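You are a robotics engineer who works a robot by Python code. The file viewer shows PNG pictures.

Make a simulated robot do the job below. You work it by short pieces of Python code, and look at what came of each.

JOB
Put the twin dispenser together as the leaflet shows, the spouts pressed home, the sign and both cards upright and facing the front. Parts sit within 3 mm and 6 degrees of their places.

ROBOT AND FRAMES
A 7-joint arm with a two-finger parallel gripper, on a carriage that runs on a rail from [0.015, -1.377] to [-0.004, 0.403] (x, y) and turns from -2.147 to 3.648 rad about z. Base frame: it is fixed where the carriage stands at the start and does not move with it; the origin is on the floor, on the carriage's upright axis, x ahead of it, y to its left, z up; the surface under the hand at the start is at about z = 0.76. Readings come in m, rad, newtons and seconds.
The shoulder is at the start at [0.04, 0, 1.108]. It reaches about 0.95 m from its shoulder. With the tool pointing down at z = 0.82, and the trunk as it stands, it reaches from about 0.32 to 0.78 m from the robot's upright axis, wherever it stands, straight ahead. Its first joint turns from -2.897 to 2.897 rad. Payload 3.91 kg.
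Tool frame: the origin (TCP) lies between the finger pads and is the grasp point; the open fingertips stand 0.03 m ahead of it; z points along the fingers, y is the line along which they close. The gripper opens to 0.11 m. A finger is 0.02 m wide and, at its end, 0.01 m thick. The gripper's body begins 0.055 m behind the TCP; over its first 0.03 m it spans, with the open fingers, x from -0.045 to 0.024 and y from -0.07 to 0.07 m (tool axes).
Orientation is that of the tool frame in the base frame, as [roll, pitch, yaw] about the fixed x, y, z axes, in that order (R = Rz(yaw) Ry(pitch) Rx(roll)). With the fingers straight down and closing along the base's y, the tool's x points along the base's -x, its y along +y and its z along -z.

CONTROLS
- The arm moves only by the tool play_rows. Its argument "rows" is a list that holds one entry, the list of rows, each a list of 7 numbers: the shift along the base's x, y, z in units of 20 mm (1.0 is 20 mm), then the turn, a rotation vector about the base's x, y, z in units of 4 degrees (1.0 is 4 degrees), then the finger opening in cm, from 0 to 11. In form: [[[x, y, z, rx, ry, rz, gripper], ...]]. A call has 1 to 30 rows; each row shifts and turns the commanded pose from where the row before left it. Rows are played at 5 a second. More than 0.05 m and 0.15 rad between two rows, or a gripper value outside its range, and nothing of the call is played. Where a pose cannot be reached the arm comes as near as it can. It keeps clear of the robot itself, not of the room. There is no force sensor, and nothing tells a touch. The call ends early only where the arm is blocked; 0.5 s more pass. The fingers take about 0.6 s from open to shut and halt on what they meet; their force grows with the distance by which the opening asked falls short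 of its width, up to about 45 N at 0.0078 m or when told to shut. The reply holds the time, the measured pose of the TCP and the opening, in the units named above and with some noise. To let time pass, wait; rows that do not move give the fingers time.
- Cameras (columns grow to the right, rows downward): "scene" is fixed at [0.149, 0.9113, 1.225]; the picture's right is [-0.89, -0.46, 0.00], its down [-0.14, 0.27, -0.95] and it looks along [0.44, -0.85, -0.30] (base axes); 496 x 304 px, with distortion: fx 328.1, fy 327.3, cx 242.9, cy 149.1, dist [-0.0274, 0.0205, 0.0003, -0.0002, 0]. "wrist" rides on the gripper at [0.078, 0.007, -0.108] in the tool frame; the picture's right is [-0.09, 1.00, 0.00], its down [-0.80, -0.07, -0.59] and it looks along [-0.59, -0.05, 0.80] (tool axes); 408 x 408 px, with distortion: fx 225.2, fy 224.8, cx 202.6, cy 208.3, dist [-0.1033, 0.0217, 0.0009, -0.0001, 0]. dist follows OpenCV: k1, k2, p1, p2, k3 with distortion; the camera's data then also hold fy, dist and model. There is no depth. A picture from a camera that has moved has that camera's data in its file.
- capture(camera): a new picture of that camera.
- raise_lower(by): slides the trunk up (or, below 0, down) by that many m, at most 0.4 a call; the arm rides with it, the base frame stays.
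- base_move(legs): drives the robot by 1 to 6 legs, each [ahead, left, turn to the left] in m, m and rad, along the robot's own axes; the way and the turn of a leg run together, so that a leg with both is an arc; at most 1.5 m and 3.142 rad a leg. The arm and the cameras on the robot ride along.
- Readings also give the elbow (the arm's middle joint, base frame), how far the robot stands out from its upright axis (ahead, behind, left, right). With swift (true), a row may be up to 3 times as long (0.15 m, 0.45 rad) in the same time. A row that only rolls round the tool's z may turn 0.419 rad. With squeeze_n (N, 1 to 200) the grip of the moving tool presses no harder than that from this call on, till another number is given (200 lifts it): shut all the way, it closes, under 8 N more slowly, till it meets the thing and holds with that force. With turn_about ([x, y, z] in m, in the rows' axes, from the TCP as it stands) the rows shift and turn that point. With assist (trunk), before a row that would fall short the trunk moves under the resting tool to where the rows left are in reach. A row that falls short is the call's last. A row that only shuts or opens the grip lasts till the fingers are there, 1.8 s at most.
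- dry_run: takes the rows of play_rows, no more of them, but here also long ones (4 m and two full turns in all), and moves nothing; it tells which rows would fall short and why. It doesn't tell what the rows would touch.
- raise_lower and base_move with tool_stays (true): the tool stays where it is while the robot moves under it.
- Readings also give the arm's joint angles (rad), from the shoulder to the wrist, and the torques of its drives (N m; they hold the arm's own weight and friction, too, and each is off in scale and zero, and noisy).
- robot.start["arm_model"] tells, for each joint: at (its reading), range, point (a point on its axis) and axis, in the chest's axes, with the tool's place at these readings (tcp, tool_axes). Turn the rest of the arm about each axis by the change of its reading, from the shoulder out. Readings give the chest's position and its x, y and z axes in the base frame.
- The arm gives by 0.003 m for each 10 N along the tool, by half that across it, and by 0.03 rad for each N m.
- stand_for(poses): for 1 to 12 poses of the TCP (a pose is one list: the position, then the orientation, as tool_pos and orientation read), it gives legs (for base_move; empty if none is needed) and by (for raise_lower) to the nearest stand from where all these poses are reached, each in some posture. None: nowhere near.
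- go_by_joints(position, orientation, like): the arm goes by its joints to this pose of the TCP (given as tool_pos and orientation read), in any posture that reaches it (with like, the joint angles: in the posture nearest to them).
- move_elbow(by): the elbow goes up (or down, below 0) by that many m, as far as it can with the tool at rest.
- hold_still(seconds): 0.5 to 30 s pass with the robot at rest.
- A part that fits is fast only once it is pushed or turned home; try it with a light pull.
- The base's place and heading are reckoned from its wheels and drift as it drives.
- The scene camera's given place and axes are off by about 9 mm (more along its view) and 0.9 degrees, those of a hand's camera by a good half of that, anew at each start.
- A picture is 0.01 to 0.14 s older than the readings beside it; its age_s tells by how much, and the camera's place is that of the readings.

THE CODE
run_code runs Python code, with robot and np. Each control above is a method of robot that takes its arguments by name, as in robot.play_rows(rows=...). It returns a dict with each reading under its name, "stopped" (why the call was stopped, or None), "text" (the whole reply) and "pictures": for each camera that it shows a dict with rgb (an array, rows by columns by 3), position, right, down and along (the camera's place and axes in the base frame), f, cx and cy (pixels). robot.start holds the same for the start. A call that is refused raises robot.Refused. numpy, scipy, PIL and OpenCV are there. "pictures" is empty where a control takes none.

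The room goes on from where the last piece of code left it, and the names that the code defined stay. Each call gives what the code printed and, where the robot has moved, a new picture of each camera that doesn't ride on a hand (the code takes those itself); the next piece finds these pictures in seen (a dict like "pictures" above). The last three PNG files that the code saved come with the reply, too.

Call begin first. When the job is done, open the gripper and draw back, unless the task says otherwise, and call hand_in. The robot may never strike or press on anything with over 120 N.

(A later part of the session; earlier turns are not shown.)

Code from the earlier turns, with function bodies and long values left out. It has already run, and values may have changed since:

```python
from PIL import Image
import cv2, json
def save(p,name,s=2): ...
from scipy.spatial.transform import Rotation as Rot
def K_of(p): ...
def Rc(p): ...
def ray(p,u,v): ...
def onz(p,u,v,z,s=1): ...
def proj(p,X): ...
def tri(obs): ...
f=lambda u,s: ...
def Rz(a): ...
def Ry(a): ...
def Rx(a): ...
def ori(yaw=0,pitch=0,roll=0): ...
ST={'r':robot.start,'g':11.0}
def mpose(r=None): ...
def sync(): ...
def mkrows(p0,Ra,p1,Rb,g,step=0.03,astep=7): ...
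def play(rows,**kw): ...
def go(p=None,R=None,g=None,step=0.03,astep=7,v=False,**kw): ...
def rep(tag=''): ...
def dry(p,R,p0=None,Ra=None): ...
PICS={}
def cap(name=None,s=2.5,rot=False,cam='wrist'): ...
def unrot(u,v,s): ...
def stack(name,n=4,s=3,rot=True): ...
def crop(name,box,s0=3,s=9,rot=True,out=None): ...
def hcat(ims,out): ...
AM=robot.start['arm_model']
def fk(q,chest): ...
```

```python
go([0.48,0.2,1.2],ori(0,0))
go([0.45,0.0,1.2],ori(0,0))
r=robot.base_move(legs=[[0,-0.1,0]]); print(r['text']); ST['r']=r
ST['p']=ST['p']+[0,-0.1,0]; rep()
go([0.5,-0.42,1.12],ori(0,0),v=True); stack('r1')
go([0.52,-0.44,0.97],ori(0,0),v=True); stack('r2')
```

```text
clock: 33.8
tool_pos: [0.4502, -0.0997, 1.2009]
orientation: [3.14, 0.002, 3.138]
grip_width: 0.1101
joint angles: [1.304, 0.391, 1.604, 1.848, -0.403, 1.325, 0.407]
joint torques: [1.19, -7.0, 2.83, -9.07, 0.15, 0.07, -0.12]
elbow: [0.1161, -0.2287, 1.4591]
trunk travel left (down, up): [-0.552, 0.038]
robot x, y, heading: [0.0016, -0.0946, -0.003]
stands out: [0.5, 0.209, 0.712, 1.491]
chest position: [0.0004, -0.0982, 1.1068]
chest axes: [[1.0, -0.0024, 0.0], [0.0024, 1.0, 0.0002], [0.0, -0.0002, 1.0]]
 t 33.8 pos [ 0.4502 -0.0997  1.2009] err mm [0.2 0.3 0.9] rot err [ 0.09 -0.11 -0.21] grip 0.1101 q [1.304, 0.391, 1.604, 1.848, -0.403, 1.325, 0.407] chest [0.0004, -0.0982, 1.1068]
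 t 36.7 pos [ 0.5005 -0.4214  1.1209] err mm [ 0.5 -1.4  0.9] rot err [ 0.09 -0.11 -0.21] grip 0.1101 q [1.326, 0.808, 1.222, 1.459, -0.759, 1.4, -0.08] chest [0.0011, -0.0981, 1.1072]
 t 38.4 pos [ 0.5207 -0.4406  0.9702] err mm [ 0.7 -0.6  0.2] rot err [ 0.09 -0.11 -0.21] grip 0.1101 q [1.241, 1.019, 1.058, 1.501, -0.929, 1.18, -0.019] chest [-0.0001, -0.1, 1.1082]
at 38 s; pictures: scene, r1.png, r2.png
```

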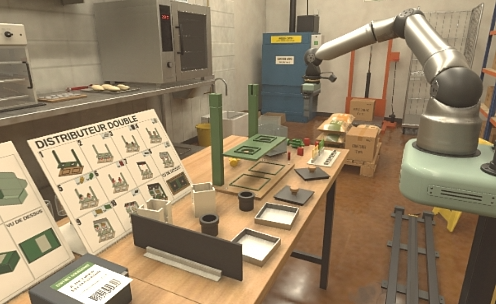

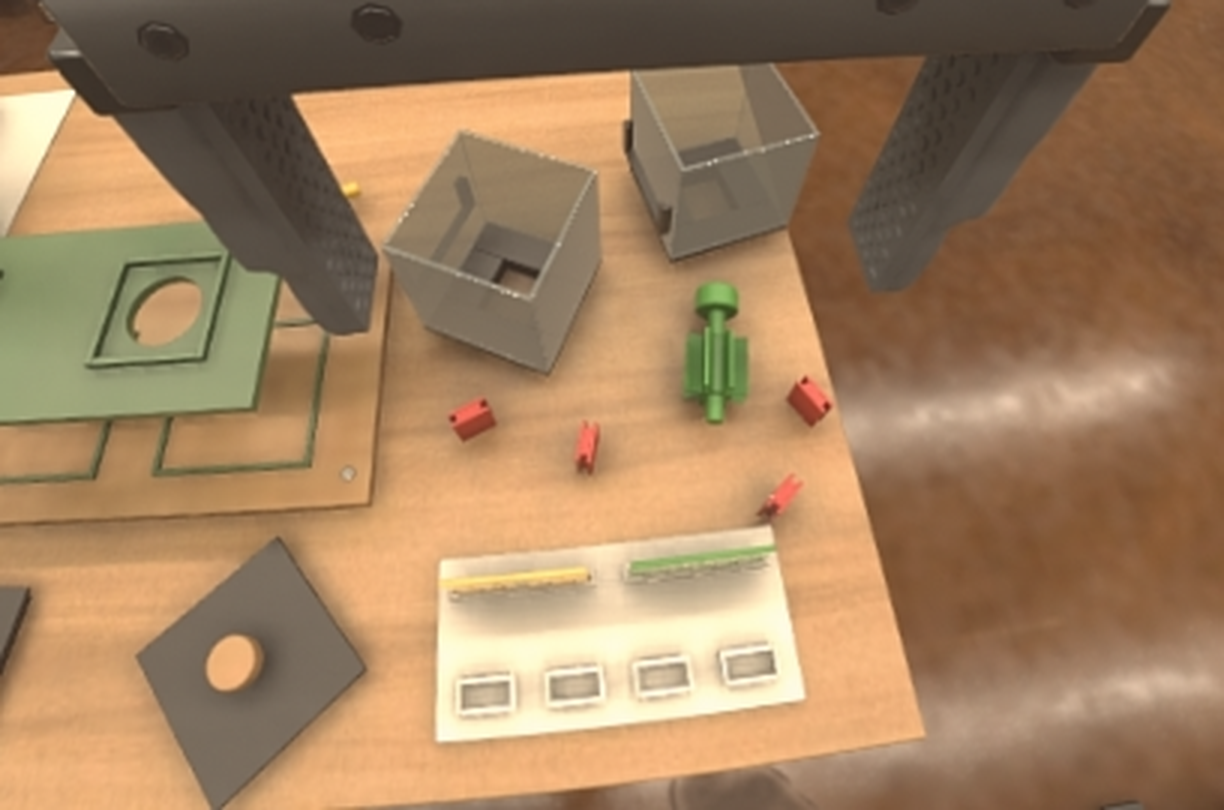

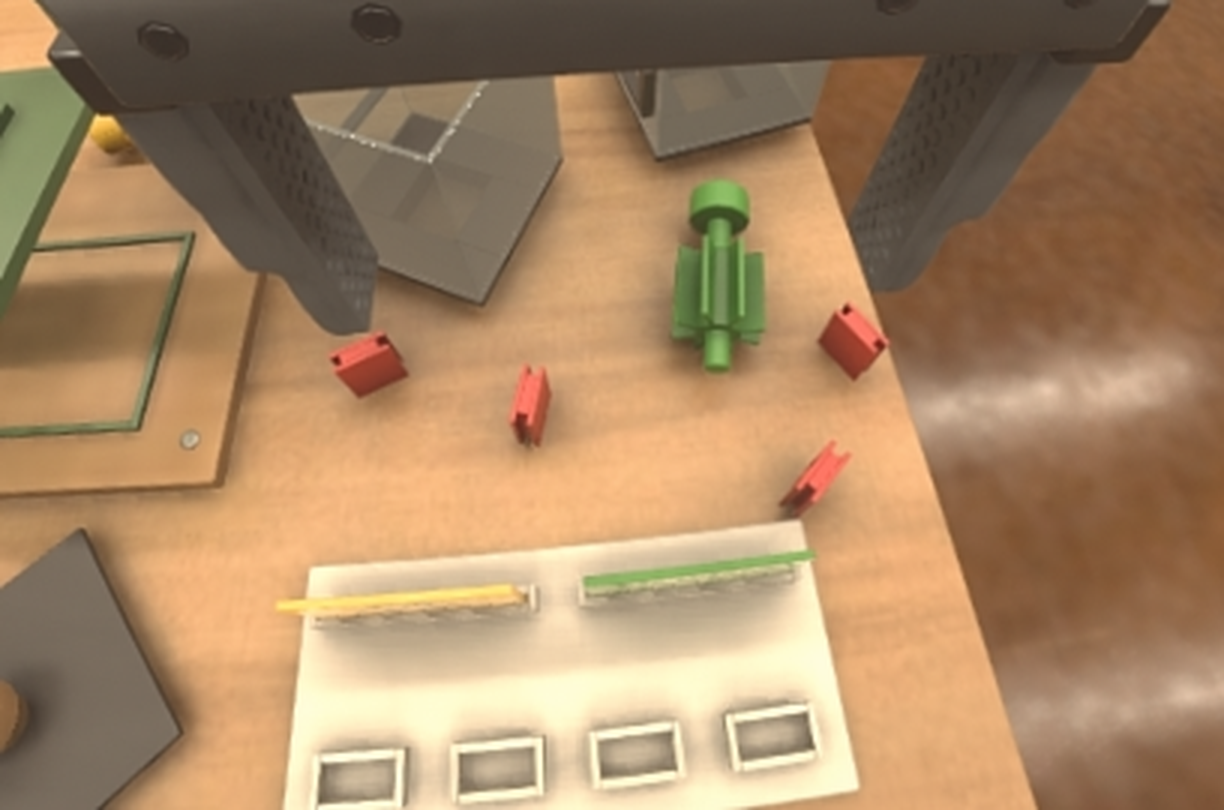

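```python
CAL=[]
def settle(t=0.5):
    ST['r']=robot.hold_still(seconds=t)
def calview(p,R):
    go(p,R,astep=8); settle(); q=cap(); q['cp']=ST['p'].copy(); q['cR']=ST['R'].copy(); q['q']=ST['r']['joint angles']; q['chest']=ST['r']['chest position']; CAL.append(q)
A=np.array([0.49,-0.33,0])
for yaw,z,pit,rol in [(0,1.0,0,0),(0,1.0,-15,0),(0,1.05,10,0),(20,1.0,0,10),(40,0.98,0,0),(60,1.02,-10,0),(80,1.0,0,-10),(100,0.98,0,0),(120,1.03,-10,0),(140,1.0,0,0),(70,1.08,0,0),(10,1.1,-10,-10),(-20,1.0,0,0),(-40,1.03,-10,10),(-60,0.98,0,0),(-80,1.02,-10,0),(-100,1.0,0,0),(-120,1.04,0,0),(-50,1.08,0,0),(0,0.96,0,0)]:
    off=Rz(yaw)@np.array([-0.03-0.004*pit,0.0,0])
    calview(A+off+[0,0,z],ori(yaw,pit,rol))
rep()
ims=[Image.fromarray(q['rgb']).crop((0,0,408,270)) for q in CAL]
o=Image.new('RGB',(408*4,270*5))
for i,im in enumerate(ims): o.paste(im,(408*(i%4),270*(i//4)))
o.save('cal.png')
```

```text
t 74.7 pos [ 0.4601 -0.3321  0.9591] err mm [ 0.1 -2.1 -0.9] rot err [ 0.03 -0.11 -0.15] grip 0.1101 q [1.262, 0.787, 1.012, 1.934, -0.852, 0.923, 0.187] chest [-0.0005, -0.0988, 1.1068]
at 75 s; pictures: scene, cal.png
```

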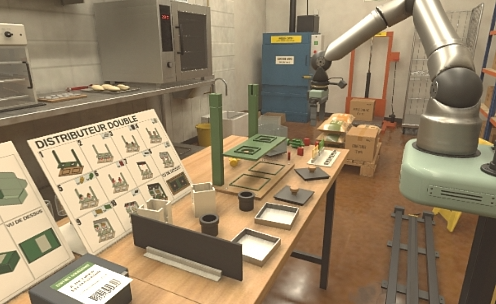

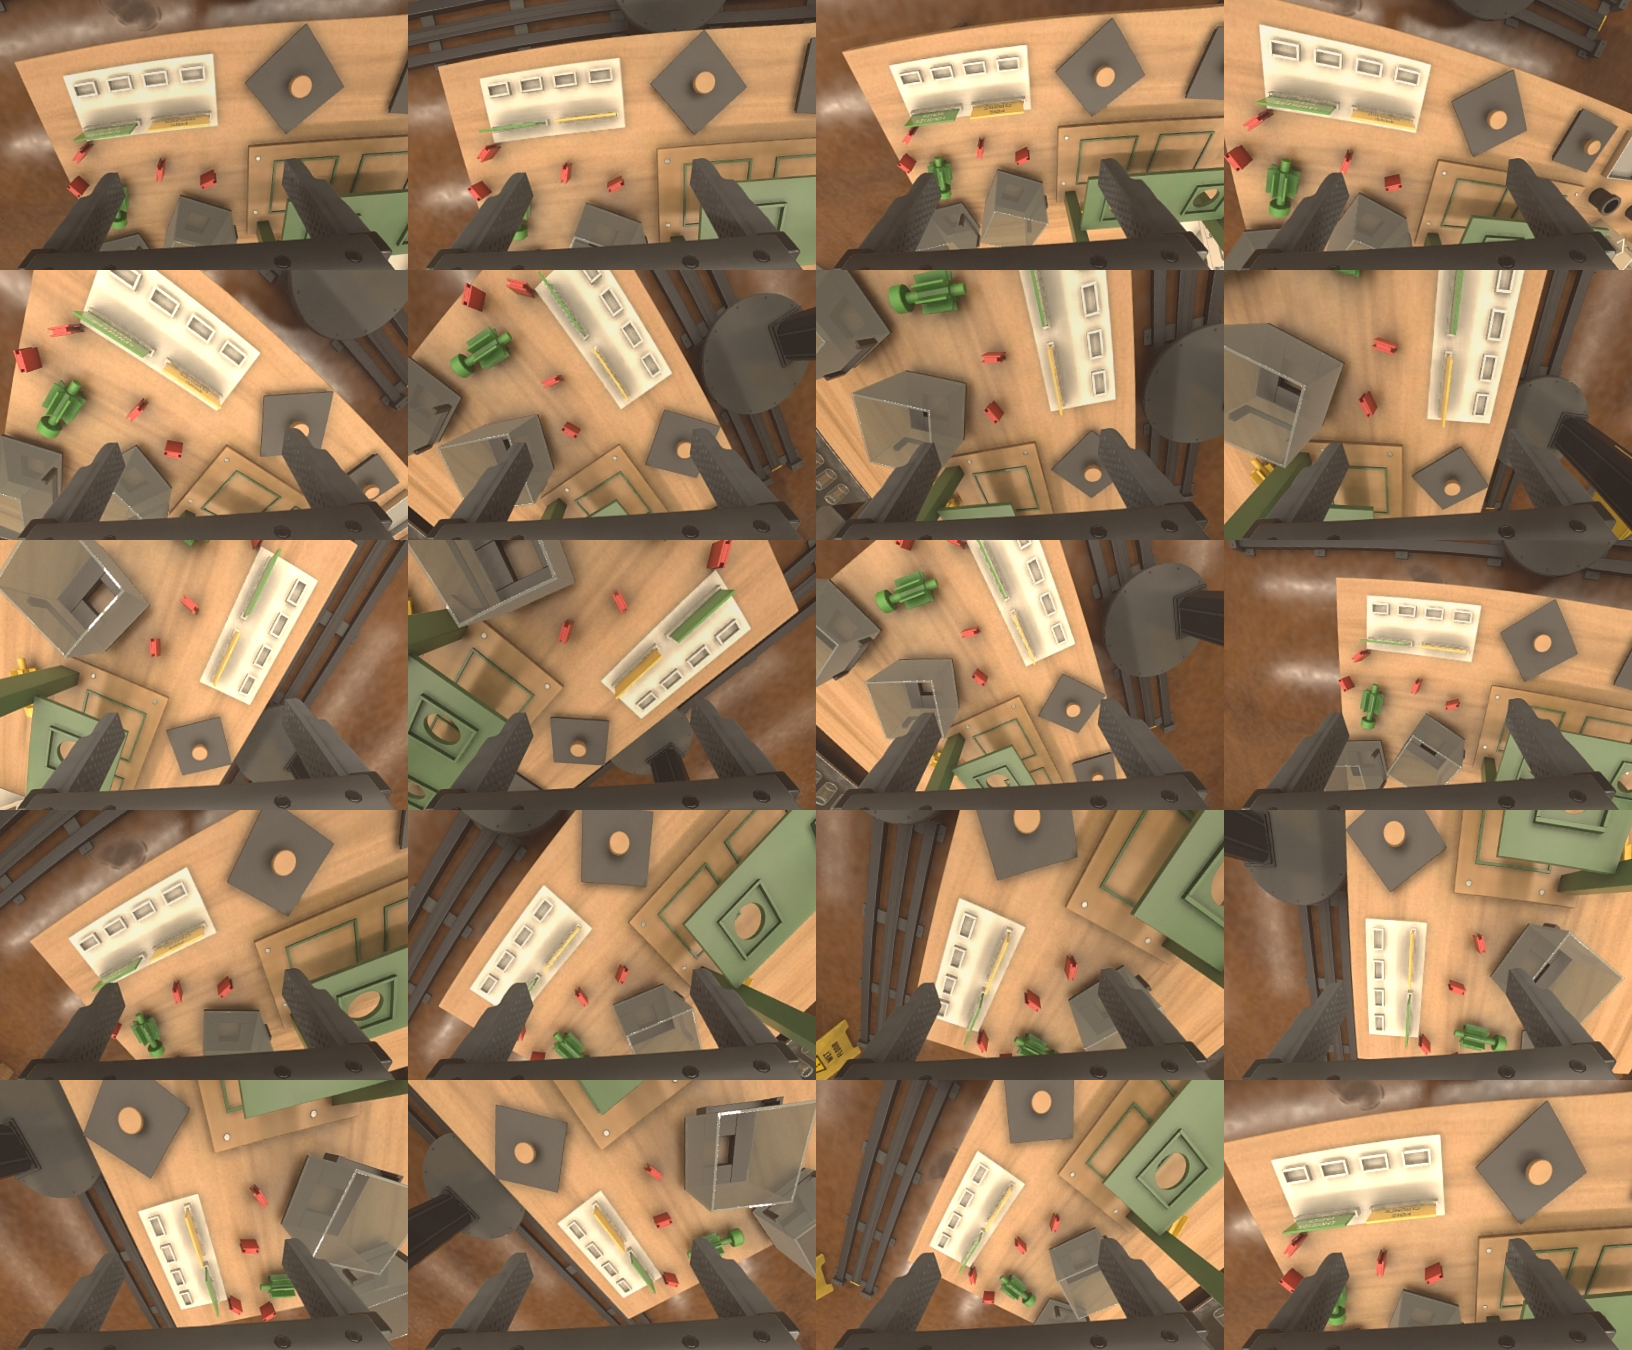

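```python
from scipy.optimize import least_squares
from scipy import ndimage as ndi
MASK=np.ones((408,408),np.uint8)
cv2.fillPoly(MASK,[np.array([(0,408),(0,275),(20,258),(30,246),(45,246),(78,195),(108,170),(121,170),(128,195),(102,250),(306,237),(280,185),(282,156),(301,155),(331,178),(374,229),(382,232),(408,275),(408,408)],np.int32)],0)
MASK=cv2.erode(MASK,np.ones((5,5),np.uint8))
DEL=np.zeros(6)  # camera correction in camera frame: t, rotvec
def corr(p,d=None):
    d=DEL if d is None else d
    R=Rc(p); U,_,Vt=np.linalg.svd(R); R=U@Vt
    return np.array(p['position'])+R@d[:3], R@Rot.from_rotvec(d[3:6]).as_matrix()
def projC(o,R,X):
    Xc=(np.asarray(X)-o)@R; x=Xc[...,0]/Xc[...,2]; y=Xc[...,1]/Xc[...,2]; r2=x*x+y*y
    k1,k2,p1,p2=-0.1033,0.0217,0.0009,-0.0001
    g=1+k1*r2+k2*r2*r2
    xd=x*g+2*p1*x*y+p2*(r2+2*x*x); yd=y*g+p1*(r2+2*y*y)+2*p2*x*y
    uv=np.stack([225.2*xd+202.6,224.8*yd+208.3],-1)
    uv[Xc[...,2]<=0.01]=-1000
    return uv
def P(p,X): return projC(*corr(p),np.array(X,float))
def RAY(p,u,v):
    n=cv2.undistortPointsIter(np.array([[[u,v]]],float),K_of(p),np.array(p['dist']),None,None,(3,50,1e-9))[0,0]
    o,R=corr(p); d=R@np.array([n[0],n[1],1.]); return o,d/np.linalg.norm(d)
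def ONZ(p,u,v,z):
    o,d=RAY(p,u,v); return o+d*(z-o[2])/d[2]
def ortho(p,c,half,res,img=None,mask=False,interp=cv2.INTER_CUBIC):
    # picture: up=+x, left=+y
    hx,hy=(half,half) if np.isscalar(half) else half
    nx=int(round(hx/res)); ny=int(round(hy/res))
    xs=c[0]-np.arange(-nx,nx+1)*res; ys=c[1]-np.arange(-ny,ny+1)*res
    X=np.stack(list(np.meshgrid(xs,ys,indexing='ij'))+[np.full((len(xs),len(ys)),c[2])],-1)
    uv=P(p,X).astype(np.float32)
    o=cv2.remap(p['rgb'] if img is None else img,uv[...,0],uv[...,1],interp)
    if mask: return o,cv2.remap(MASK,uv[...,0],uv[...,1],cv2.INTER_NEAREST)
    return o
def subpix(m):
    _,mx,_,(j,i)=cv2.minMaxLoc(m)
    if i in(0,m.shape[0]-1) or j in(0,m.shape[1]-1): return None
    di=0.5*(m[i-1,j]-m[i+1,j])/(m[i-1,j]-2*m[i,j]+m[i+1,j]); dj=0.5*(m[i,j-1]-m[i,j+1])/(m[i,j-1]-2*m[i,j]+m[i,j+1])
    return i+di,j+dj,mx
def match(views,pts,refs,search,half=0.010,res=0.0005,thr=0.85):
    obs=[]
    for k,(X,ri) in enumerate(zip(pts,refs)):
        T,m=ortho(views[ri],X,half,res,mask=True)
        if m.min()==0: continue
        for i,p in enumerate(views):
            I,m=ortho(p,X,half+search,res,mask=True)
            mm=cv2.matchTemplate(I,T,cv2.TM_CCOEFF_NORMED); s=subpix(mm)
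            if s is None or s[2]<thr: continue
            i0,j0=int(round(s[0])),int(round(s[1]))
            if m[i0:i0+T.shape[0],j0:j0+T.shape[1]].min()==0: continue
            n=(mm.shape[0]-1)/2
            Y=X+np.array([-(s[0]-n)*res,-(s[1]-n)*res,0]); obs.append((k,i,*P(p,Y[None])[0]))
    return np.array(obs)
pts=[];refs=[]
for ri in (19,1,13):
    c=np.array([0.5,-0.33,0.768]); O,m=ortho(CAL[ri],c,(0.16,0.25),0.001,mask=True)
    m=cv2.erode(m,np.ones((25,25),np.uint8))
    cs=cv2.goodFeaturesToTrack(cv2.cvtColor(O,cv2.COLOR_RGB2GRAY),70,0.02,10,mask=m,blockSize=7)[:,0]
    for j,i in cs:
        X=c+[-(i-160)*0.001,-(j-250)*0.001,0]
        if X[0]>0.36 and all(np.linalg.norm(X-Y)>0.009 for Y in pts): pts.append(X);refs.append(ri)
pts=np.array(pts);print(len(pts))
def BA(views,pts,obs,d0,minobs=5):
    ks=[k for k in range(len(pts)) if (obs[:,0]==k).sum()>=minobs]; obs=obs[np.isin(obs[:,0],ks)]
    idx=np.array([ks.index(int(k)) for k in obs[:,0]]); vi=obs[:,1].astype(int)
    def res(x):
        X=x[6:].reshape(-1,3); out=np.zeros((len(obs),2))
        for i,p in enumerate(views):
            s=vi==i
            if s.any(): out[s]=projC(*corr(p,x[:6]),X[idx[s]])-obs[s,2:]
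        return out.ravel()
    import scipy.sparse as sp
    J=sp.lil_matrix((2*len(obs),6+3*len(ks)));J[:,:6]=1
    for n,k in enumerate(idx): J[2*n:2*n+2,6+3*k:9+3*k]=1
    s=least_squares(res,np.r_[d0,pts[ks].ravel()],loss='cauchy',f_scale=0.4,jac_sparsity=J,x_scale='jac',max_nfev=200)
    r=s.fun.reshape(-1,2); pts=pts.copy(); pts[ks]=s.x[6:].reshape(-1,3)
    return s.x[:6],pts,r,obs,ks
for search in (0.012,0.006,0.003):
    obs=match(CAL,pts,refs,search)
    DEL,pts,r,ob,ks=BA(CAL,pts,obs,DEL)
    print(len(ob),len(ks),DEL,np.median(np.linalg.norm(r,axis=1)))
for i in range(len(CAL)):
    s=ob[:,1]==i; print(i,s.sum(),np.median(r[s],0),np.median(np.linalg.norm(r[s],axis=1)))
print(pts[ks])
```

```text
96
767 68 [ 0.0008  0.0024 -0.0007 -0.0052  0.0053 -0.0018] 0.5805088911049754
772 71 [ 0.0004  0.0028  0.0004 -0.0038  0.0067 -0.0031] 0.5354412631110115
720 66 [ 0.0001  0.003   0.0013 -0.0027  0.0077 -0.0028] 0.48992305053234636
0 54 [ 0.9409 -1.1629] 1.5036833209965996
1 40 [0.3798 0.0241] 0.40305439995677234
2 54 [0.4959 0.2194] 0.5824018067076079
3 48 [-0.1134  0.1251] 0.25466797655207607
4 36 [-0.062  -0.0414] 0.2814090999930038
5 36 [0.5094 0.125 ] 0.5832852963011328
6 22 [ 0.0855 -0.3782] 0.46434430432162543
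7 15 [0.1465 0.3859] 0.4383927187516605
8 29 [-0.338  -0.7368] 0.8393088044285454
9 19 [ 0.5531 -0.0161] 0.5884707409094483
10 28 [-0.3822 -0.723 ] 0.8317712915446485
11 51 [-0.1127  0.1777] 0.29561338335625414
12 53 [-0.4739 -0.2384] 0.5956864619071358
13 43 [0.343  0.2837] 0.590972285400096
14 24 [ 0.1271 -0.083 ] 0.26837112192521007
15 25 [-1.1604  0.0527] 1.171788811714264
16 27 [-0.3101  0.1204] 0.39141976534366263
17 19 [0.0631 0.2995] 0.3376747222518869
18 42 [-0.0223 -0.4844] 0.5352013153544979
19 55 [-0.2155  0.0699] 0.28809830802403863
[[ 0.4115 -0.4503  0.7756]
 [ 0.4193 -0.5016  0.7749]
 [ 0.4184 -0.4007  0.7774]
 [ 0.417  -0.3282  0.7767]
 [ 0.4179 -0.3507  0.7776]
 [ 0.4085 -0.4253  0.7754]
 [ 0.418  -0.3776  0.777 ]
 [ 0.4182 -0.4271  0.7764]
 [ 0.4074 -0.3755  0.7756]
 [ 0.4667 -0.4261  0.7816]
 [ 0.4191 -0.4776  0.7757]
 [ 0.4093 -0.4802  0.7684]
 [ 0.5676 -0.3212  0.7955]
 [ 0.5381 -0.4058  0.7934]
 [ 0.3947 -0.3127  0.7655]
 [ 0.4642 -0.3219  0.7761]
 [ 0.5435 -0.2481  0.7741]
 [ 0.4973 -0.5167  0.7944]
 [ 0.6526 -0.2468  0.7746]
 [ 0.5729 -0.3424  0.7954]
 [ 0.3974 -0.5174  0.7652]
 [ 0.467  -0.5172  0.7654]
 [ 0.6022 -0.3812  0.7752]
 [ 0.5328 -0.4061  0.7705]
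 [ 0.4863 -0.3123  0.7657]
 [ 0.5632 -0.3209  0.7665]
 [ 0.5268 -0.2625  0.7694]
 [ 0.4641 -0.402   0.7829]
 [ 0.6497 -0.2191  0.778 ]
 [ 0.6444 -0.2939  0.7768]
 [ 0.47   -0.3544  0.8046]
 [ 0.4426 -0.1313  0.7707]
 [ 0.5514 -0.1183  0.7761]
 [ 0.5687 -0.3417  0.7706]
 [ 0.4333 -0.2674  0.7655]
 [ 0.5046 -0.2052  0.7723]
 [ 0.4707 -0.4908  0.7616]
 [ 0.4669 -0.3422  0.7938]
 [ 0.4263 -0.193   0.7939]
 [ 0.4446 -0.1907  0.7942]
 [ 0.4281 -0.2093  0.7937]
 [ 0.5076 -0.5342  0.7954]
 [ 0.4461 -0.2096  0.7937]
 [ 0.4189 -0.4926  0.7753]
 [ 0.4107 -0.3996  0.7758]
 [ 0.4124 -0.4999  0.7743]
 [ 0.4106 -0.3505  0.776 ]
 [ 0.4106 -0.3251  0.7757]
 [ 0.5684 -0.3195  0.7964]
 [ 0.5391 -0.4044  0.7955]
 [ 0.5094 -0.536   0.7933]
 [ 0.5569 -0.4102  0.7954]
 [ 0.3642 -0.4299  0.7603]
 [ 0.5166 -0.5285  0.7617]
 [ 0.3652 -0.5712  0.7591]
 [ 0.4202 -0.3636  0.7667]
 [ 0.5757 -0.3419  0.7957]
 [ 0.5601 -0.486   0.79  ]
 [ 0.4698 -0.3991  0.7804]
 [ 0.555  -0.2167  0.7736]
 [ 0.5733 -0.4773  0.7757]
 [ 0.6345 -0.2178  0.7757]
 [ 0.5756 -0.5169  0.7678]
 [ 0.4256 -0.2032  0.7937]
 [ 0.5684 -0.4988  0.7865]
 [ 0.4261 -0.3416  0.7761]]
at 75 s; pictures: none, as the robot has not moved
```

```python
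import scipy.sparse as sp
def BA2(views,pts,obs,d0,sig=(0.001,0.003),minobs=5,spx=0.2):
    ks=[k for k in range(len(pts)) if (obs[:,0]==k).sum()>=minobs]; obs=obs[np.isin(obs[:,0],ks)]
    idx=np.array([ks.index(int(k)) for k in obs[:,0]]); vi=obs[:,1].astype(int); nv=len(views); o0=6+6*nv
    W=np.tile([1/sig[0]]*3+[1/sig[1]]*3,nv); wts=np.ones(len(obs))
    def res(x):
        X=x[o0:].reshape(-1,3); out=np.zeros((len(obs),2))
        for i,p in enumerate(views):
            s=vi==i
            if s.any(): out[s]=projC(*corr(p,x[:6]+x[6+6*i:12+6*i]),X[idx[s]])-obs[s,2:]
        return np.r_[(out*wts[:,None]).ravel()/spx,x[6:o0]*W]
    J=sp.lil_matrix((2*len(obs)+6*nv,o0+3*len(ks)));J[:2*len(obs),:6]=1
    for n,k in enumerate(idx): J[2*n:2*n+2,o0+3*k:o0+3+3*k]=1; J[2*n:2*n+2,6+6*vi[n]:12+6*vi[n]]=1
    for n in range(6*nv): J[2*len(obs)+n,6+n]=1
    from scipy.optimize._numdiff import approx_derivative,group_columns
    J=J.tocsr(); grp=group_columns(J)
    x=np.r_[d0,np.zeros(6*nv),pts[ks].ravel()]
    for it in range(12):
        Jm=approx_derivative(res,x,sparsity=(J,grp),abs_step=1e-6); rr=res(x)
        H=(Jm.T@Jm).toarray(); x=x-np.linalg.solve(H+1e-3*np.eye(len(x)),Jm.T@rr)
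        wts=np.ones(len(obs)); r=res(x)[:2*len(obs)].reshape(-1,2)*spx
        if it>0: wts=1/np.sqrt(1+(np.linalg.norm(r,axis=1)/0.3)**2)
    pts=pts.copy(); pts[ks]=x[o0:].reshape(-1,3)
    return x[:6],x[6:o0].reshape(-1,6),pts,r,np.sqrt(np.diag(np.linalg.inv(H))[:6])
d,dv,pts2,r,sd=BA2(CAL,pts,obs,DEL)
print(d,sd,np.median(np.linalg.norm(r,axis=1)))
true=[corr(p,d+dv[i]) for i,p in enumerate(CAL)]
def cmp(name,poses):
    T=np.array([np.r_[R.T@(o-p),Rot.from_matrix(R.T@Rt).as_rotvec()] for (p,R),(o,Rt) in zip(poses,true)])
    Rm=Rot.from_matrix([R.T@Rt for (p,R),(o,Rt) in zip(poses,true)]); dr=(Rm*Rm.mean().inv()).as_rotvec()
    # fit world offset + mount offset
    A=np.vstack([np.hstack([R,np.eye(3)]) for p,R in poses]); b=np.concatenate([o-p for (p,R),(o,Rt) in zip(poses,true)])
    x=np.linalg.lstsq(A,b,rcond=None)[0]
    print(name,'mount',T[:,:3].mean(0),'sd mm',T[:,:3].std(0)*1000,'rot sd mrad',dr.std(0)*1000,'| fit',x,(A@x-b).reshape(-1,3).std(0)*1000)
cmp('cmd',[(q['cp'],q['cR']) for q in CAL])
cmp('read',[(q['tp'],q['tR']) for q in CAL])
cmp('fk',[fk(q['q'],[0,-0.1,1.1075]) for q in CAL])
cmp('cam',[corr(q,np.zeros(6)) for q in CAL])
print(dv*1000)
```

```text
[ 0.0008  0.0035  0.0019 -0.0011  0.0068 -0.0051] [0.0006 0.0012 0.0024 0.001  0.0031 0.0046] 0.11114226362139587
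cmd mount [ 0.0737  0.0069 -0.1086] sd mm [1.6664 1.5519 0.9285] rot sd mrad [1.9187 1.9462 2.9726] | fit [ 0.0737  0.0078 -0.1056  0.0005 -0.002   0.003 ] [0.8621 0.9113 0.8286]
read mount [ 0.0737  0.0069 -0.1088] sd mm [1.2264 1.2533 0.769 ] rot sd mrad [1.2815 1.1954 1.1389] | fit [ 0.0737  0.0075 -0.1055  0.0005 -0.0014  0.0033] [0.6152 0.7784 0.7658]
fk mount [ 0.0735  0.0073 -0.1083] sd mm [0.7982 0.8932 0.7342] rot sd mrad [1.0415 1.328  1.0588] | fit [ 0.0736  0.0077 -0.1063  0.0006 -0.0009  0.002 ] [0.3912 0.4262 0.7277]
cam mount [0.0008 0.0035 0.0019] sd mm [0.4421 0.4976 0.6316] rot sd mrad [0.9934 1.038  1.1625] | fit [ 0.0008  0.0035  0.0019 -0.     -0.      0.    ] [0.4612 0.4947 0.6201]
[[ 0.6044 -1.136  -0.3039  0.4029  2.2617  0.9978]
 [ 0.3036  0.213  -0.5961 -0.2528  0.6634  0.7848]
 [ 0.5885 -0.2674  1.0678 -1.2749  1.0388  0.0014]
 [-0.1814  0.07    0.1235 -0.7473 -0.128  -0.5292]
 [-0.0313  0.5665 -0.5702  0.5207 -0.2256 -1.7701]
 [ 0.5631  0.5734  0.6107  0.8476  0.6716 -1.3314]
 [-0.3182 -0.0468 -0.531   0.8402 -0.1591  0.493 ]
 [-0.0988  0.4582  0.5858 -0.8917  0.6109 -0.5454]
 [-0.2881 -0.7354  0.119   1.2705 -1.4229 -0.1275]
 [ 0.9209 -0.2416  0.2704 -0.9427 -1.0923  3.1142]
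 [-0.5888 -0.402  -1.0711  0.7803 -0.8619 -0.5077]
 [-0.0963  0.061   0.7077 -1.008   0.5617 -0.3285]
 [-0.3214 -0.1794 -0.2089 -0.1426 -0.6232 -0.7697]
 [ 0.4017  1.1818 -1.271   0.6154  1.4295  1.0743]
 [-0.0758 -0.442   0.5716  0.0892  0.6574  0.3741]
 [-0.9901  0.3759 -0.3929  0.7432 -1.6413 -2.3085]
 [-0.1874 -0.2586 -0.3724 -1.8566 -0.9379 -0.5855]
 [-0.1477  0.1179 -0.0853 -1.5797  0.3678  0.761 ]
 [-0.1826 -0.1307  0.4237  1.7881  0.52    1.2094]
 [ 0.1258  0.222   0.9228  0.7983 -1.6907 -0.0064]]
at 75 s; pictures: none, as the robot has not moved
```

```python
for p_,yaw,pit,rol in [([0.46,-0.50,1.0],0,0,0),([0.44,-0.55,1.02],0,0,25),([0.45,-0.45,1.1],0,0,30),([0.40,-0.35,0.98],0,28,0),([0.42,-0.3,0.93],0,20,0),([0.56,-0.35,1.0],0,-25,0),([0.58,-0.38,1.08],0,-20,0),([0.46,-0.2,1.0],0,0,-25),([0.46,-0.12,1.05],0,0,-30),([0.46,-0.15,1.0],0,0,0),([0.46,-0.2,1.15],0,0,0),([0.45,-0.33,1.18],0,0,0)]:
    calview(p_,ori(yaw,pit,rol))
rep()
DEL=d; pts=pts2
for search in (0.004,0.003):
    obs=match(CAL,pts,refs,search)
    DEL,dv,pts,r,sd=BA2(CAL,pts,obs,DEL,sig=(0.0006,0.0012))
    print(DEL,sd,np.median(np.linalg.norm(r,axis=1)))
true=[corr(p,DEL+dv[i]) for i,p in enumerate(CAL)]
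cmp('cmd',[(q['cp'],q['cR']) for q in CAL])
cmp('read',[(q['tp'],q['tR']) for q in CAL])
cmp('fk',[fk(q['q'],[0,-0.1,1.1075]) for q in CAL])
cmp('fk2',[fk(q['q'],q['chest']) for q in CAL])
cmp('cam',[corr(q,np.zeros(6)) for q in CAL])
print([q['chest'][2] for q in CAL])
```

```text
t 98.1 pos [ 0.4505 -0.33    1.1805] err mm [0.5 0.  0.5] rot err [-0.03 -0.4  -0.09] grip 0.1101 q [1.368, 0.375, 1.091, 1.7, -0.347, 1.274, -0.206] chest [0.0002, -0.098, 1.1077]
[ 0.0007  0.0018  0.0048 -0.0013  0.0061 -0.0029] [0.0003 0.0004 0.0007 0.0006 0.0009 0.0011] 0.1346029762292359
[ 0.0008  0.0017  0.0048 -0.0015  0.0061 -0.0031] [0.0003 0.0004 0.0007 0.0006 0.0009 0.0011] 0.12883101020429216
cmd mount [ 0.0733  0.0063 -0.1054] sd mm [1.4398 1.4912 0.785 ] rot sd mrad [2.4096 1.9184 2.884 ] | fit [ 0.0736  0.0076 -0.105   0.0006 -0.002   0.0004] [0.8654 0.8852 0.8498]
read mount [ 0.0733  0.0067 -0.1054] sd mm [1.01   1.0133 0.6665] rot sd mrad [1.1598 1.3589 1.1887] | fit [ 0.0736  0.0075 -0.1047  0.0005 -0.0014  0.0008] [0.5457 0.6675 0.6295]
fk mount [ 0.0732  0.0071 -0.1051] sd mm [0.7181 0.729  0.625 ] rot sd mrad [1.1207 1.1245 1.0141] | fit [ 0.0735  0.0076 -0.1053  0.0005 -0.0009 -0.0002] [0.4553 0.3918 0.641 ]
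fk2 mount [ 0.0734  0.0062 -0.1053] sd mm [1.3507 1.7844 0.6701] rot sd mrad [1.1207 1.1245 1.0141] | fit [ 0.0736  0.0079 -0.1056  0.0004 -0.0026 -0.0003] [0.5866 0.7697 0.6068]
cam mount [0.0008 0.0017 0.0048] sd mm [0.4814 0.4718 0.5713] rot sd mrad [0.6387 0.6706 0.7356] | fit [ 0.0008  0.0017  0.0048  0.     -0.     -0.    ] [0.4658 0.498  0.5618]
[1.1081, 1.1085, 1.1076, 1.1074, 1.1067, 1.1071, 1.1064, 1.1064, 1.1076, 1.1071, 1.1068, 1.1072, 1.107, 1.1068, 1.1069, 1.1069, 1.1072, 1.1073, 1.107, 1.1068, 1.1078, 1.1078, 1.1078, 1.1074, 1.1074, 1.1076, 1.1079, 1.1075, 1.1076, 1.1079, 1.1075, 1.1077]
at 98 s; pictures: scene
```

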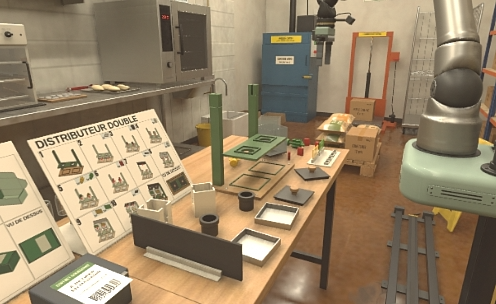

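```python
TM=np.array([0.0736,0.0076,-0.1050])
src={'cmd':[(q['cp'],q['cR']) for q in CAL],'read':[(q['tp'],q['tR']) for q in CAL],'fk':[fk(q['q'],[0,-0.1,1.1075]) for q in CAL]}
Rms={k:Rot.from_matrix([R.T@Rt for (p,R),(o,Rt) in zip(v,true)]).mean() for k,v in src.items()}
for k in Rms: print(k,(Rms[k]*Rms['cmd'].inv()).as_rotvec()*1000)
RM=Rot.concatenate(list(Rms.values())).mean().as_matrix(); print(RM)
truetool=[(o-Rt@RM.T@TM,Rt@RM.T) for o,Rt in true]
def camtool(q):
    o,Rt=corr(q); return o-Rt@RM.T@TM,Rt@RM.T
src['cam']=[camtool(q) for q in CAL]
E={k:np.array([np.r_[p-tp,Rot.from_matrix(R@tR.T).as_rotvec()] for (p,R),(tp,tR) in zip(v,truetool)]) for k,v in src.items()}
for k in E: print(k,E[k].mean(0)*1000,E[k].std(0)*1000)
for nm,sl in (('pos',slice(0,3)),('rot',slice(3,6))):
    M=np.array([(E[k][:,sl]-E[k][:,sl].mean(0)).ravel() for k in E]); C=np.cov(M)*1e6; w=np.linalg.solve(C,np.ones(4)); w/=w.sum(); print(nm,list(E),w,np.sqrt(w@C@w)); print(C)
```

```text
cmd [0. 0. 0.]
read [ 0.7596  3.3686 -3.4067]
fk [ 0.3256  3.5522 -1.1075]
[[-0.0836 -0.7997 -0.5945]
 [ 0.9965 -0.0689 -0.0474]
 [-0.0031 -0.5964  0.8027]]
cmd [-0.7287  2.0537 -0.5428 -0.4284  1.1025  1.4161] [0.7842 0.7989 0.7954 2.7528 2.4657 2.9084]
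read [-0.4265  1.3374 -0.399   0.0772 -0.906  -1.8391] [0.5609 0.6242 0.5963 1.5015 1.3167 1.1447]
fk [-0.4798  0.8841 -0.0321 -0.1887 -0.996   0.5177] [0.4458 0.3676 0.5933 1.3893 1.0553 0.9588]
cam [ 0.0062 -0.0056  0.0012 -0.0355 -0.0705  0.0063] [0.5158 0.5553 0.5685 0.6997 0.6668 0.6769]
pos ['cmd', 'read', 'fk', 'cam'] [0.021  0.2646 0.3203 0.394 ] 0.26352804738043234
[[ 0.6353  0.0444  0.0923  0.0375]
 [ 0.0444  0.357   0.0646 -0.1184]
 [ 0.0923  0.0646  0.231  -0.0598]
 [ 0.0375 -0.1184 -0.0598  0.3024]]
rot ['cmd', 'read', 'fk', 'cam'] [0.0675 0.1288 0.1638 0.6399] 0.5516851794264175
[[ 7.4497 -0.2473 -0.4921 -0.1339]
 [-0.2473  1.7848  0.5389  0.0045]
 [-0.4921  0.5389  1.3349  0.0773]
 [-0.1339  0.0045  0.0773  0.469 ]]
at 98 s; pictures: none, as the robot has not moved
```

```python
OFF={k:E[k].mean(0) for k in E}
CHEST=np.array([0,-0.1,1.1075])
_corr0=corr
def fuse(q,r):
    ch=CHEST.copy()
    if abs(r['chest position'][2]-CHEST[2])>0.0017: ch[2]=r['chest position'][2]
    o,Rt=_corr0(q); c=(o-Rt@RM.T@TM,Rt@RM.T)
    S={'read':mpose(r),'fk':fk(r['joint angles'],ch),'cam':c}
    wp={'read':.28,'fk':.32,'cam':.40}; wr={'read':.15,'fk':.2,'cam':.65}
    ps={k:S[k][0]-OFF[k][:3] for k in S}
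    p=sum(wp[k]*ps[k] for k in S)
    R=Rot.concatenate([Rot.from_rotvec(-OFF[k][3:])*Rot.from_matrix(S[k][1]) for k in S]).mean([wr[k] for k in S]).as_matrix()
    q['ps']=ps
    return p,R
def corr(p,d=None):
    if d is None and 'o' in p: return p['o'],p['R']
    return _corr0(p,d)
for q in CAL:
    r={'tool_pos':q['tp'],'orientation':Rot.from_matrix(q['tR']).as_euler('xyz'),'joint angles':q['q'],'chest position':q['chest']}
    q['tp'],q['tR']=fuse(q,r); q['o']=q['tp']+q['tR']@TM; q['R']=q['tR']@RM
ST['p']=ST['p']-OFF['cmd'][:3]; ST['R']=Rot.from_rotvec(-OFF['cmd'][3:]).as_matrix()@ST['R']
def cap(name=None,n=3,wait=0.5):
    if wait: settle(wait)
    ps=[robot.capture(camera='wrist')['pictures']['wrist'] for _ in range(n)]
    p=ps[-1]; p['rgb']=np.mean([q['rgb'].astype(float) for q in ps],0).round().astype(np.uint8)
    p['tp'],p['tR']=fuse(p,ST['r']); p['o']=p['tp']+p['tR']@TM; p['R']=p['tR']@RM; p['g']=ST['r']['grip_width']; p['cp']=ST['p'].copy(); p['cR']=ST['R'].copy(); p['tq']=np.array(ST['r']['joint torques']); p['q']=ST['r']['joint angles']
    if name: PICS[name]=p
    return p
def est(wait=0.5):
    p=cap(n=1,wait=wait); return p['tp'],p['tR']
def sync():
    ST['r']=robot.hold_still(seconds=0.5); ST['p'],ST['R']=est(0)
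def rep(tag=''):
    p,R=est(); r=ST['r']
    print(tag,'t',r['clock'],'pos',p,'err mm',np.round((p-ST['p'])*1000,1),'rot err',np.round(Rot.from_matrix(R@ST['R'].T).as_rotvec(degrees=True),2),'grip',r['grip_width'],'q',np.round(r['joint angles'],2))
from PIL import ImageDraw
def view(p,out=None,s=3,box=None,lines=(),pts=(),center=None,hw=60):
    # picture turned by 180 deg. box in raw px (u0,v0,u1,v1)
    if isinstance(p,str): p=PICS[p]
    if center is not None:
        u,v=P(p,[center])[0]; hh=hw if np.isscalar(hw) else hw[1]; hw=hw if np.isscalar(hw) else hw[0]; box=(int(u-hw),int(v-hh),int(u+hw),int(v+hh))
    box=box or (0,0,408,270)
    im=Image.fromarray(p['rgb']).crop(box); im=im.resize((int(im.width*s),int(im.height*s)),Image.BICUBIC if s>4 else Image.LANCZOS).rotate(180)
    dr=ImageDraw.Draw(im); T=lambda uv:[((box[2]-u-.5)*s-.5,(box[3]-v-.5)*s-.5) for u,v in uv]
    cols=['cyan','magenta','blue','yellow','lime','red']
    for k,L in enumerate(lines):
        col=cols[k%6]
        if isinstance(L,tuple): L,col=L
        L=np.array(L,float); L=np.concatenate([np.linspace(L[i],L[i+1],8) for i in range(len(L)-1)])
        dr.line(T(P(p,L)),fill=col,width=1)
    for X in pts:
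        (x,y),=T(P(p,[X])); dr.line([x-5,y,x+5,y],fill='cyan');dr.line([x,y-5,x,y+5],fill='cyan')
    if out: im.save(out)
    im.box=box; im.s=s
    return im
def raw(x,y,s=3,box=(0,0,408,270)): return box[2]-.5-(x+.5)/s, box[3]-.5-(y+.5)/s
def fingers(p,hw=0.01):
    L=[]
    for sg in(-1,1):
        y=sg*p['g']/2
        L.append((np.array([[hw,y,-0.0],[hw,y,0.03],[-hw,y,0.03],[-hw,y,0.0]])@p['tR'].T+p['tp'],'cyan'))
        L.append((np.array([[hw,y,0.03],[hw,y+sg*0.01,0.03]])@p['tR'].T+p['tp'],'cyan'))
    return L
go([0.42,0.0,1.0],ori(0,0))
ims=[]
for g in (11,6,2,0):
    go(g=g); p=cap('f%d'%g,wait=1.0); print(p['g']); ims.append(view(p,s=4,box=(80,120,340,260),lines=fingers(p)))
def grid(ims,nc,out):
    w=max(i.width for i in ims);h=max(i.height for i in ims);o=Image.new('RGB',(w*nc,h*((len(ims)+nc-1)//nc)))
    for k,i in enumerate(ims): o.paste(i,(w*(k%nc),h*(k//nc)))
    o.save(out)
grid(ims,2,'f.png')
```

```text
0.1101
0.0598
0.02
0.0002
at 107 s; pictures: scene
```

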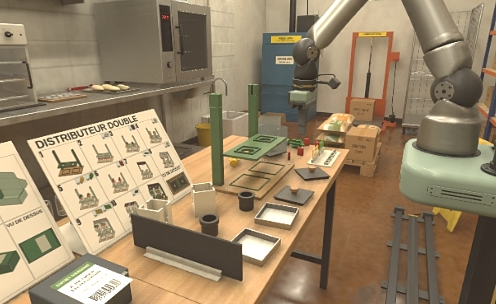

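View /workdir/runs/start0/f.png

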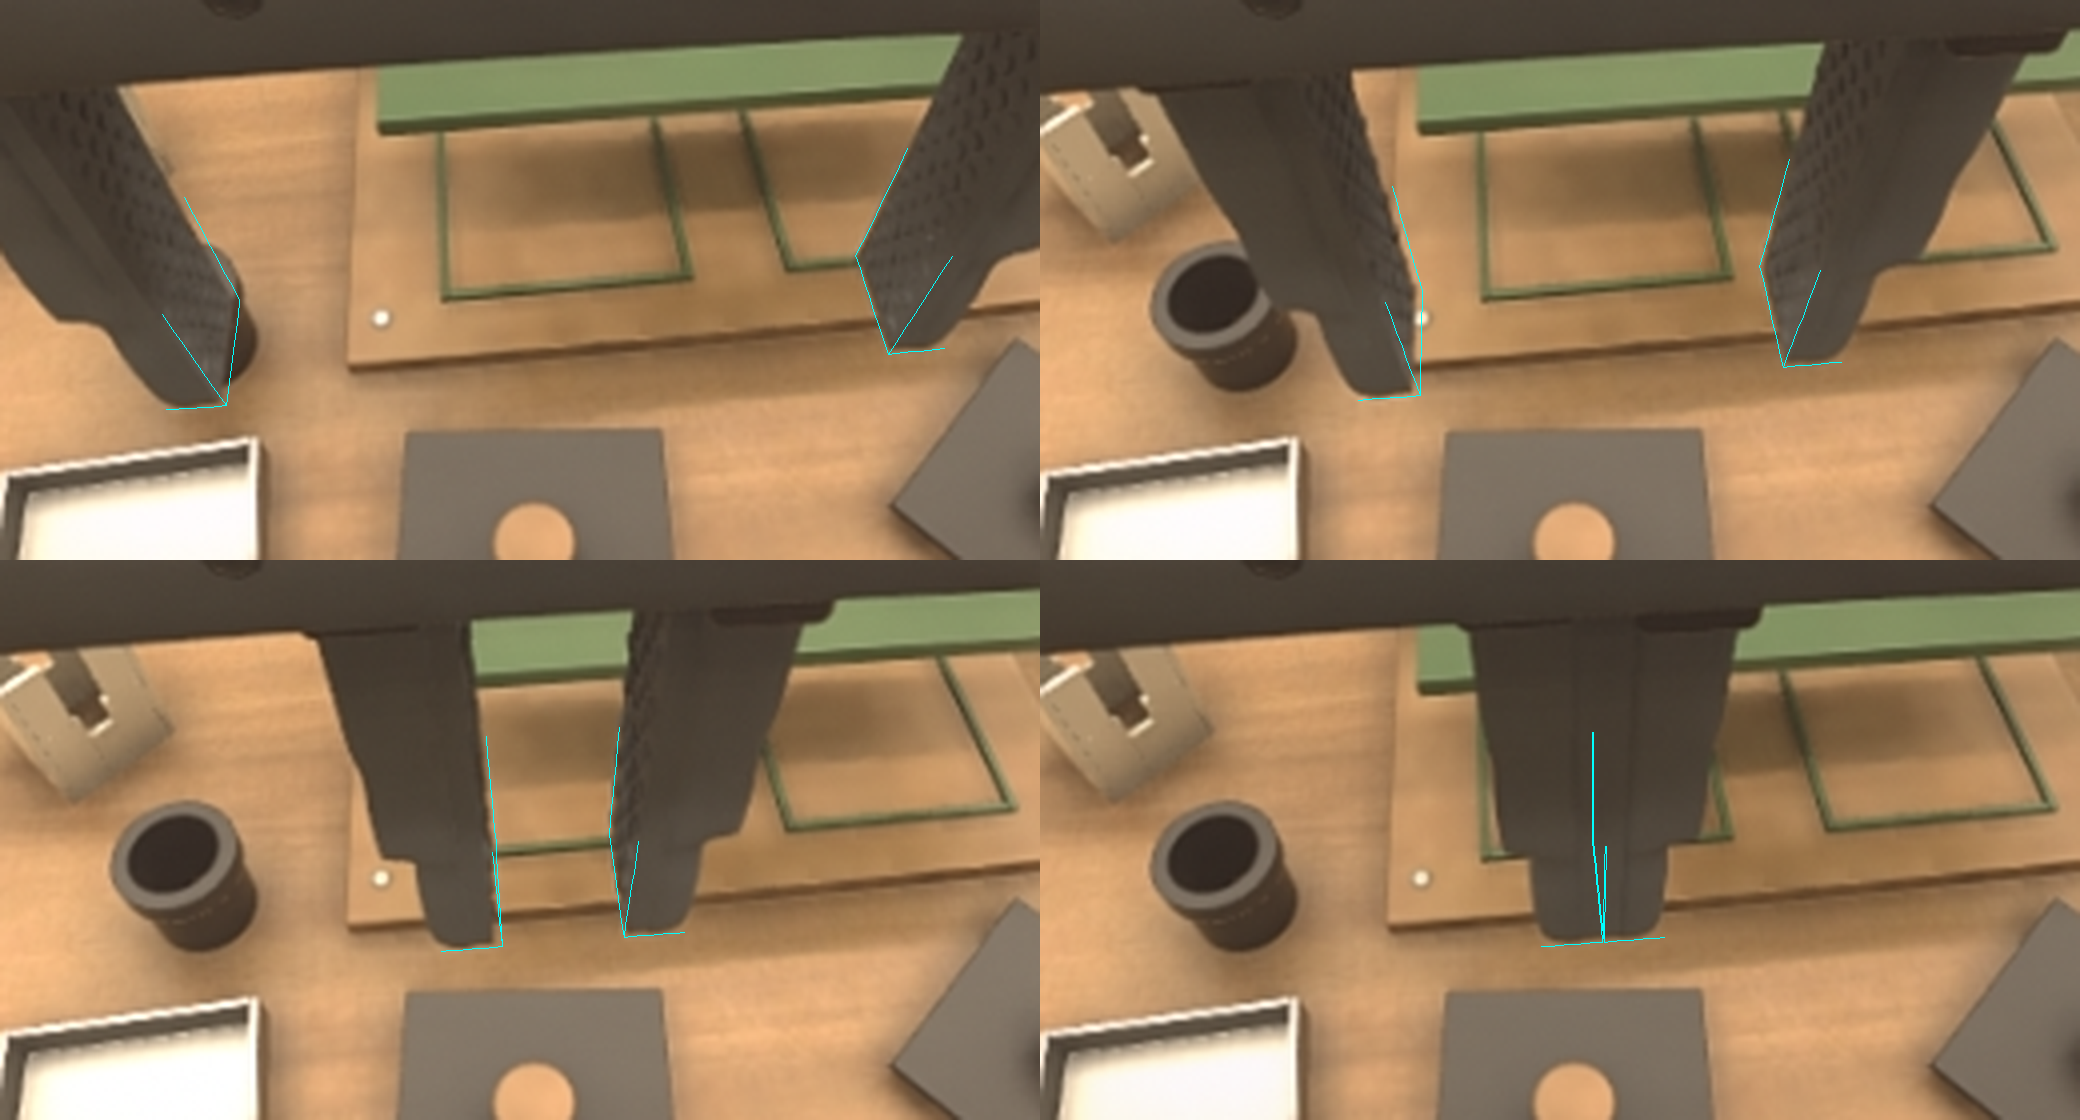

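```python
go(g=11)
go([0.58,-0.02,1.0],ori(0,0)); cap('s1')
go([0.60,-0.025,0.95],ori(0,0)); cap('s2')
go([0.60,-0.165,0.95],ori(0,0)); cap('s3')
go([0.56,-0.095,1.0],ori(0,0)); cap('s4')
go([0.52,-0.095,0.93],ori(0,15)); cap('s5')
go([0.52,-0.095,0.87],ori(0,30)); cap('s6')
view('s2','a.png');view('s3','b.png');view('s6','c.png')
```

```text
at 119 s; pictures: scene, a.png, b.png, c.png
```

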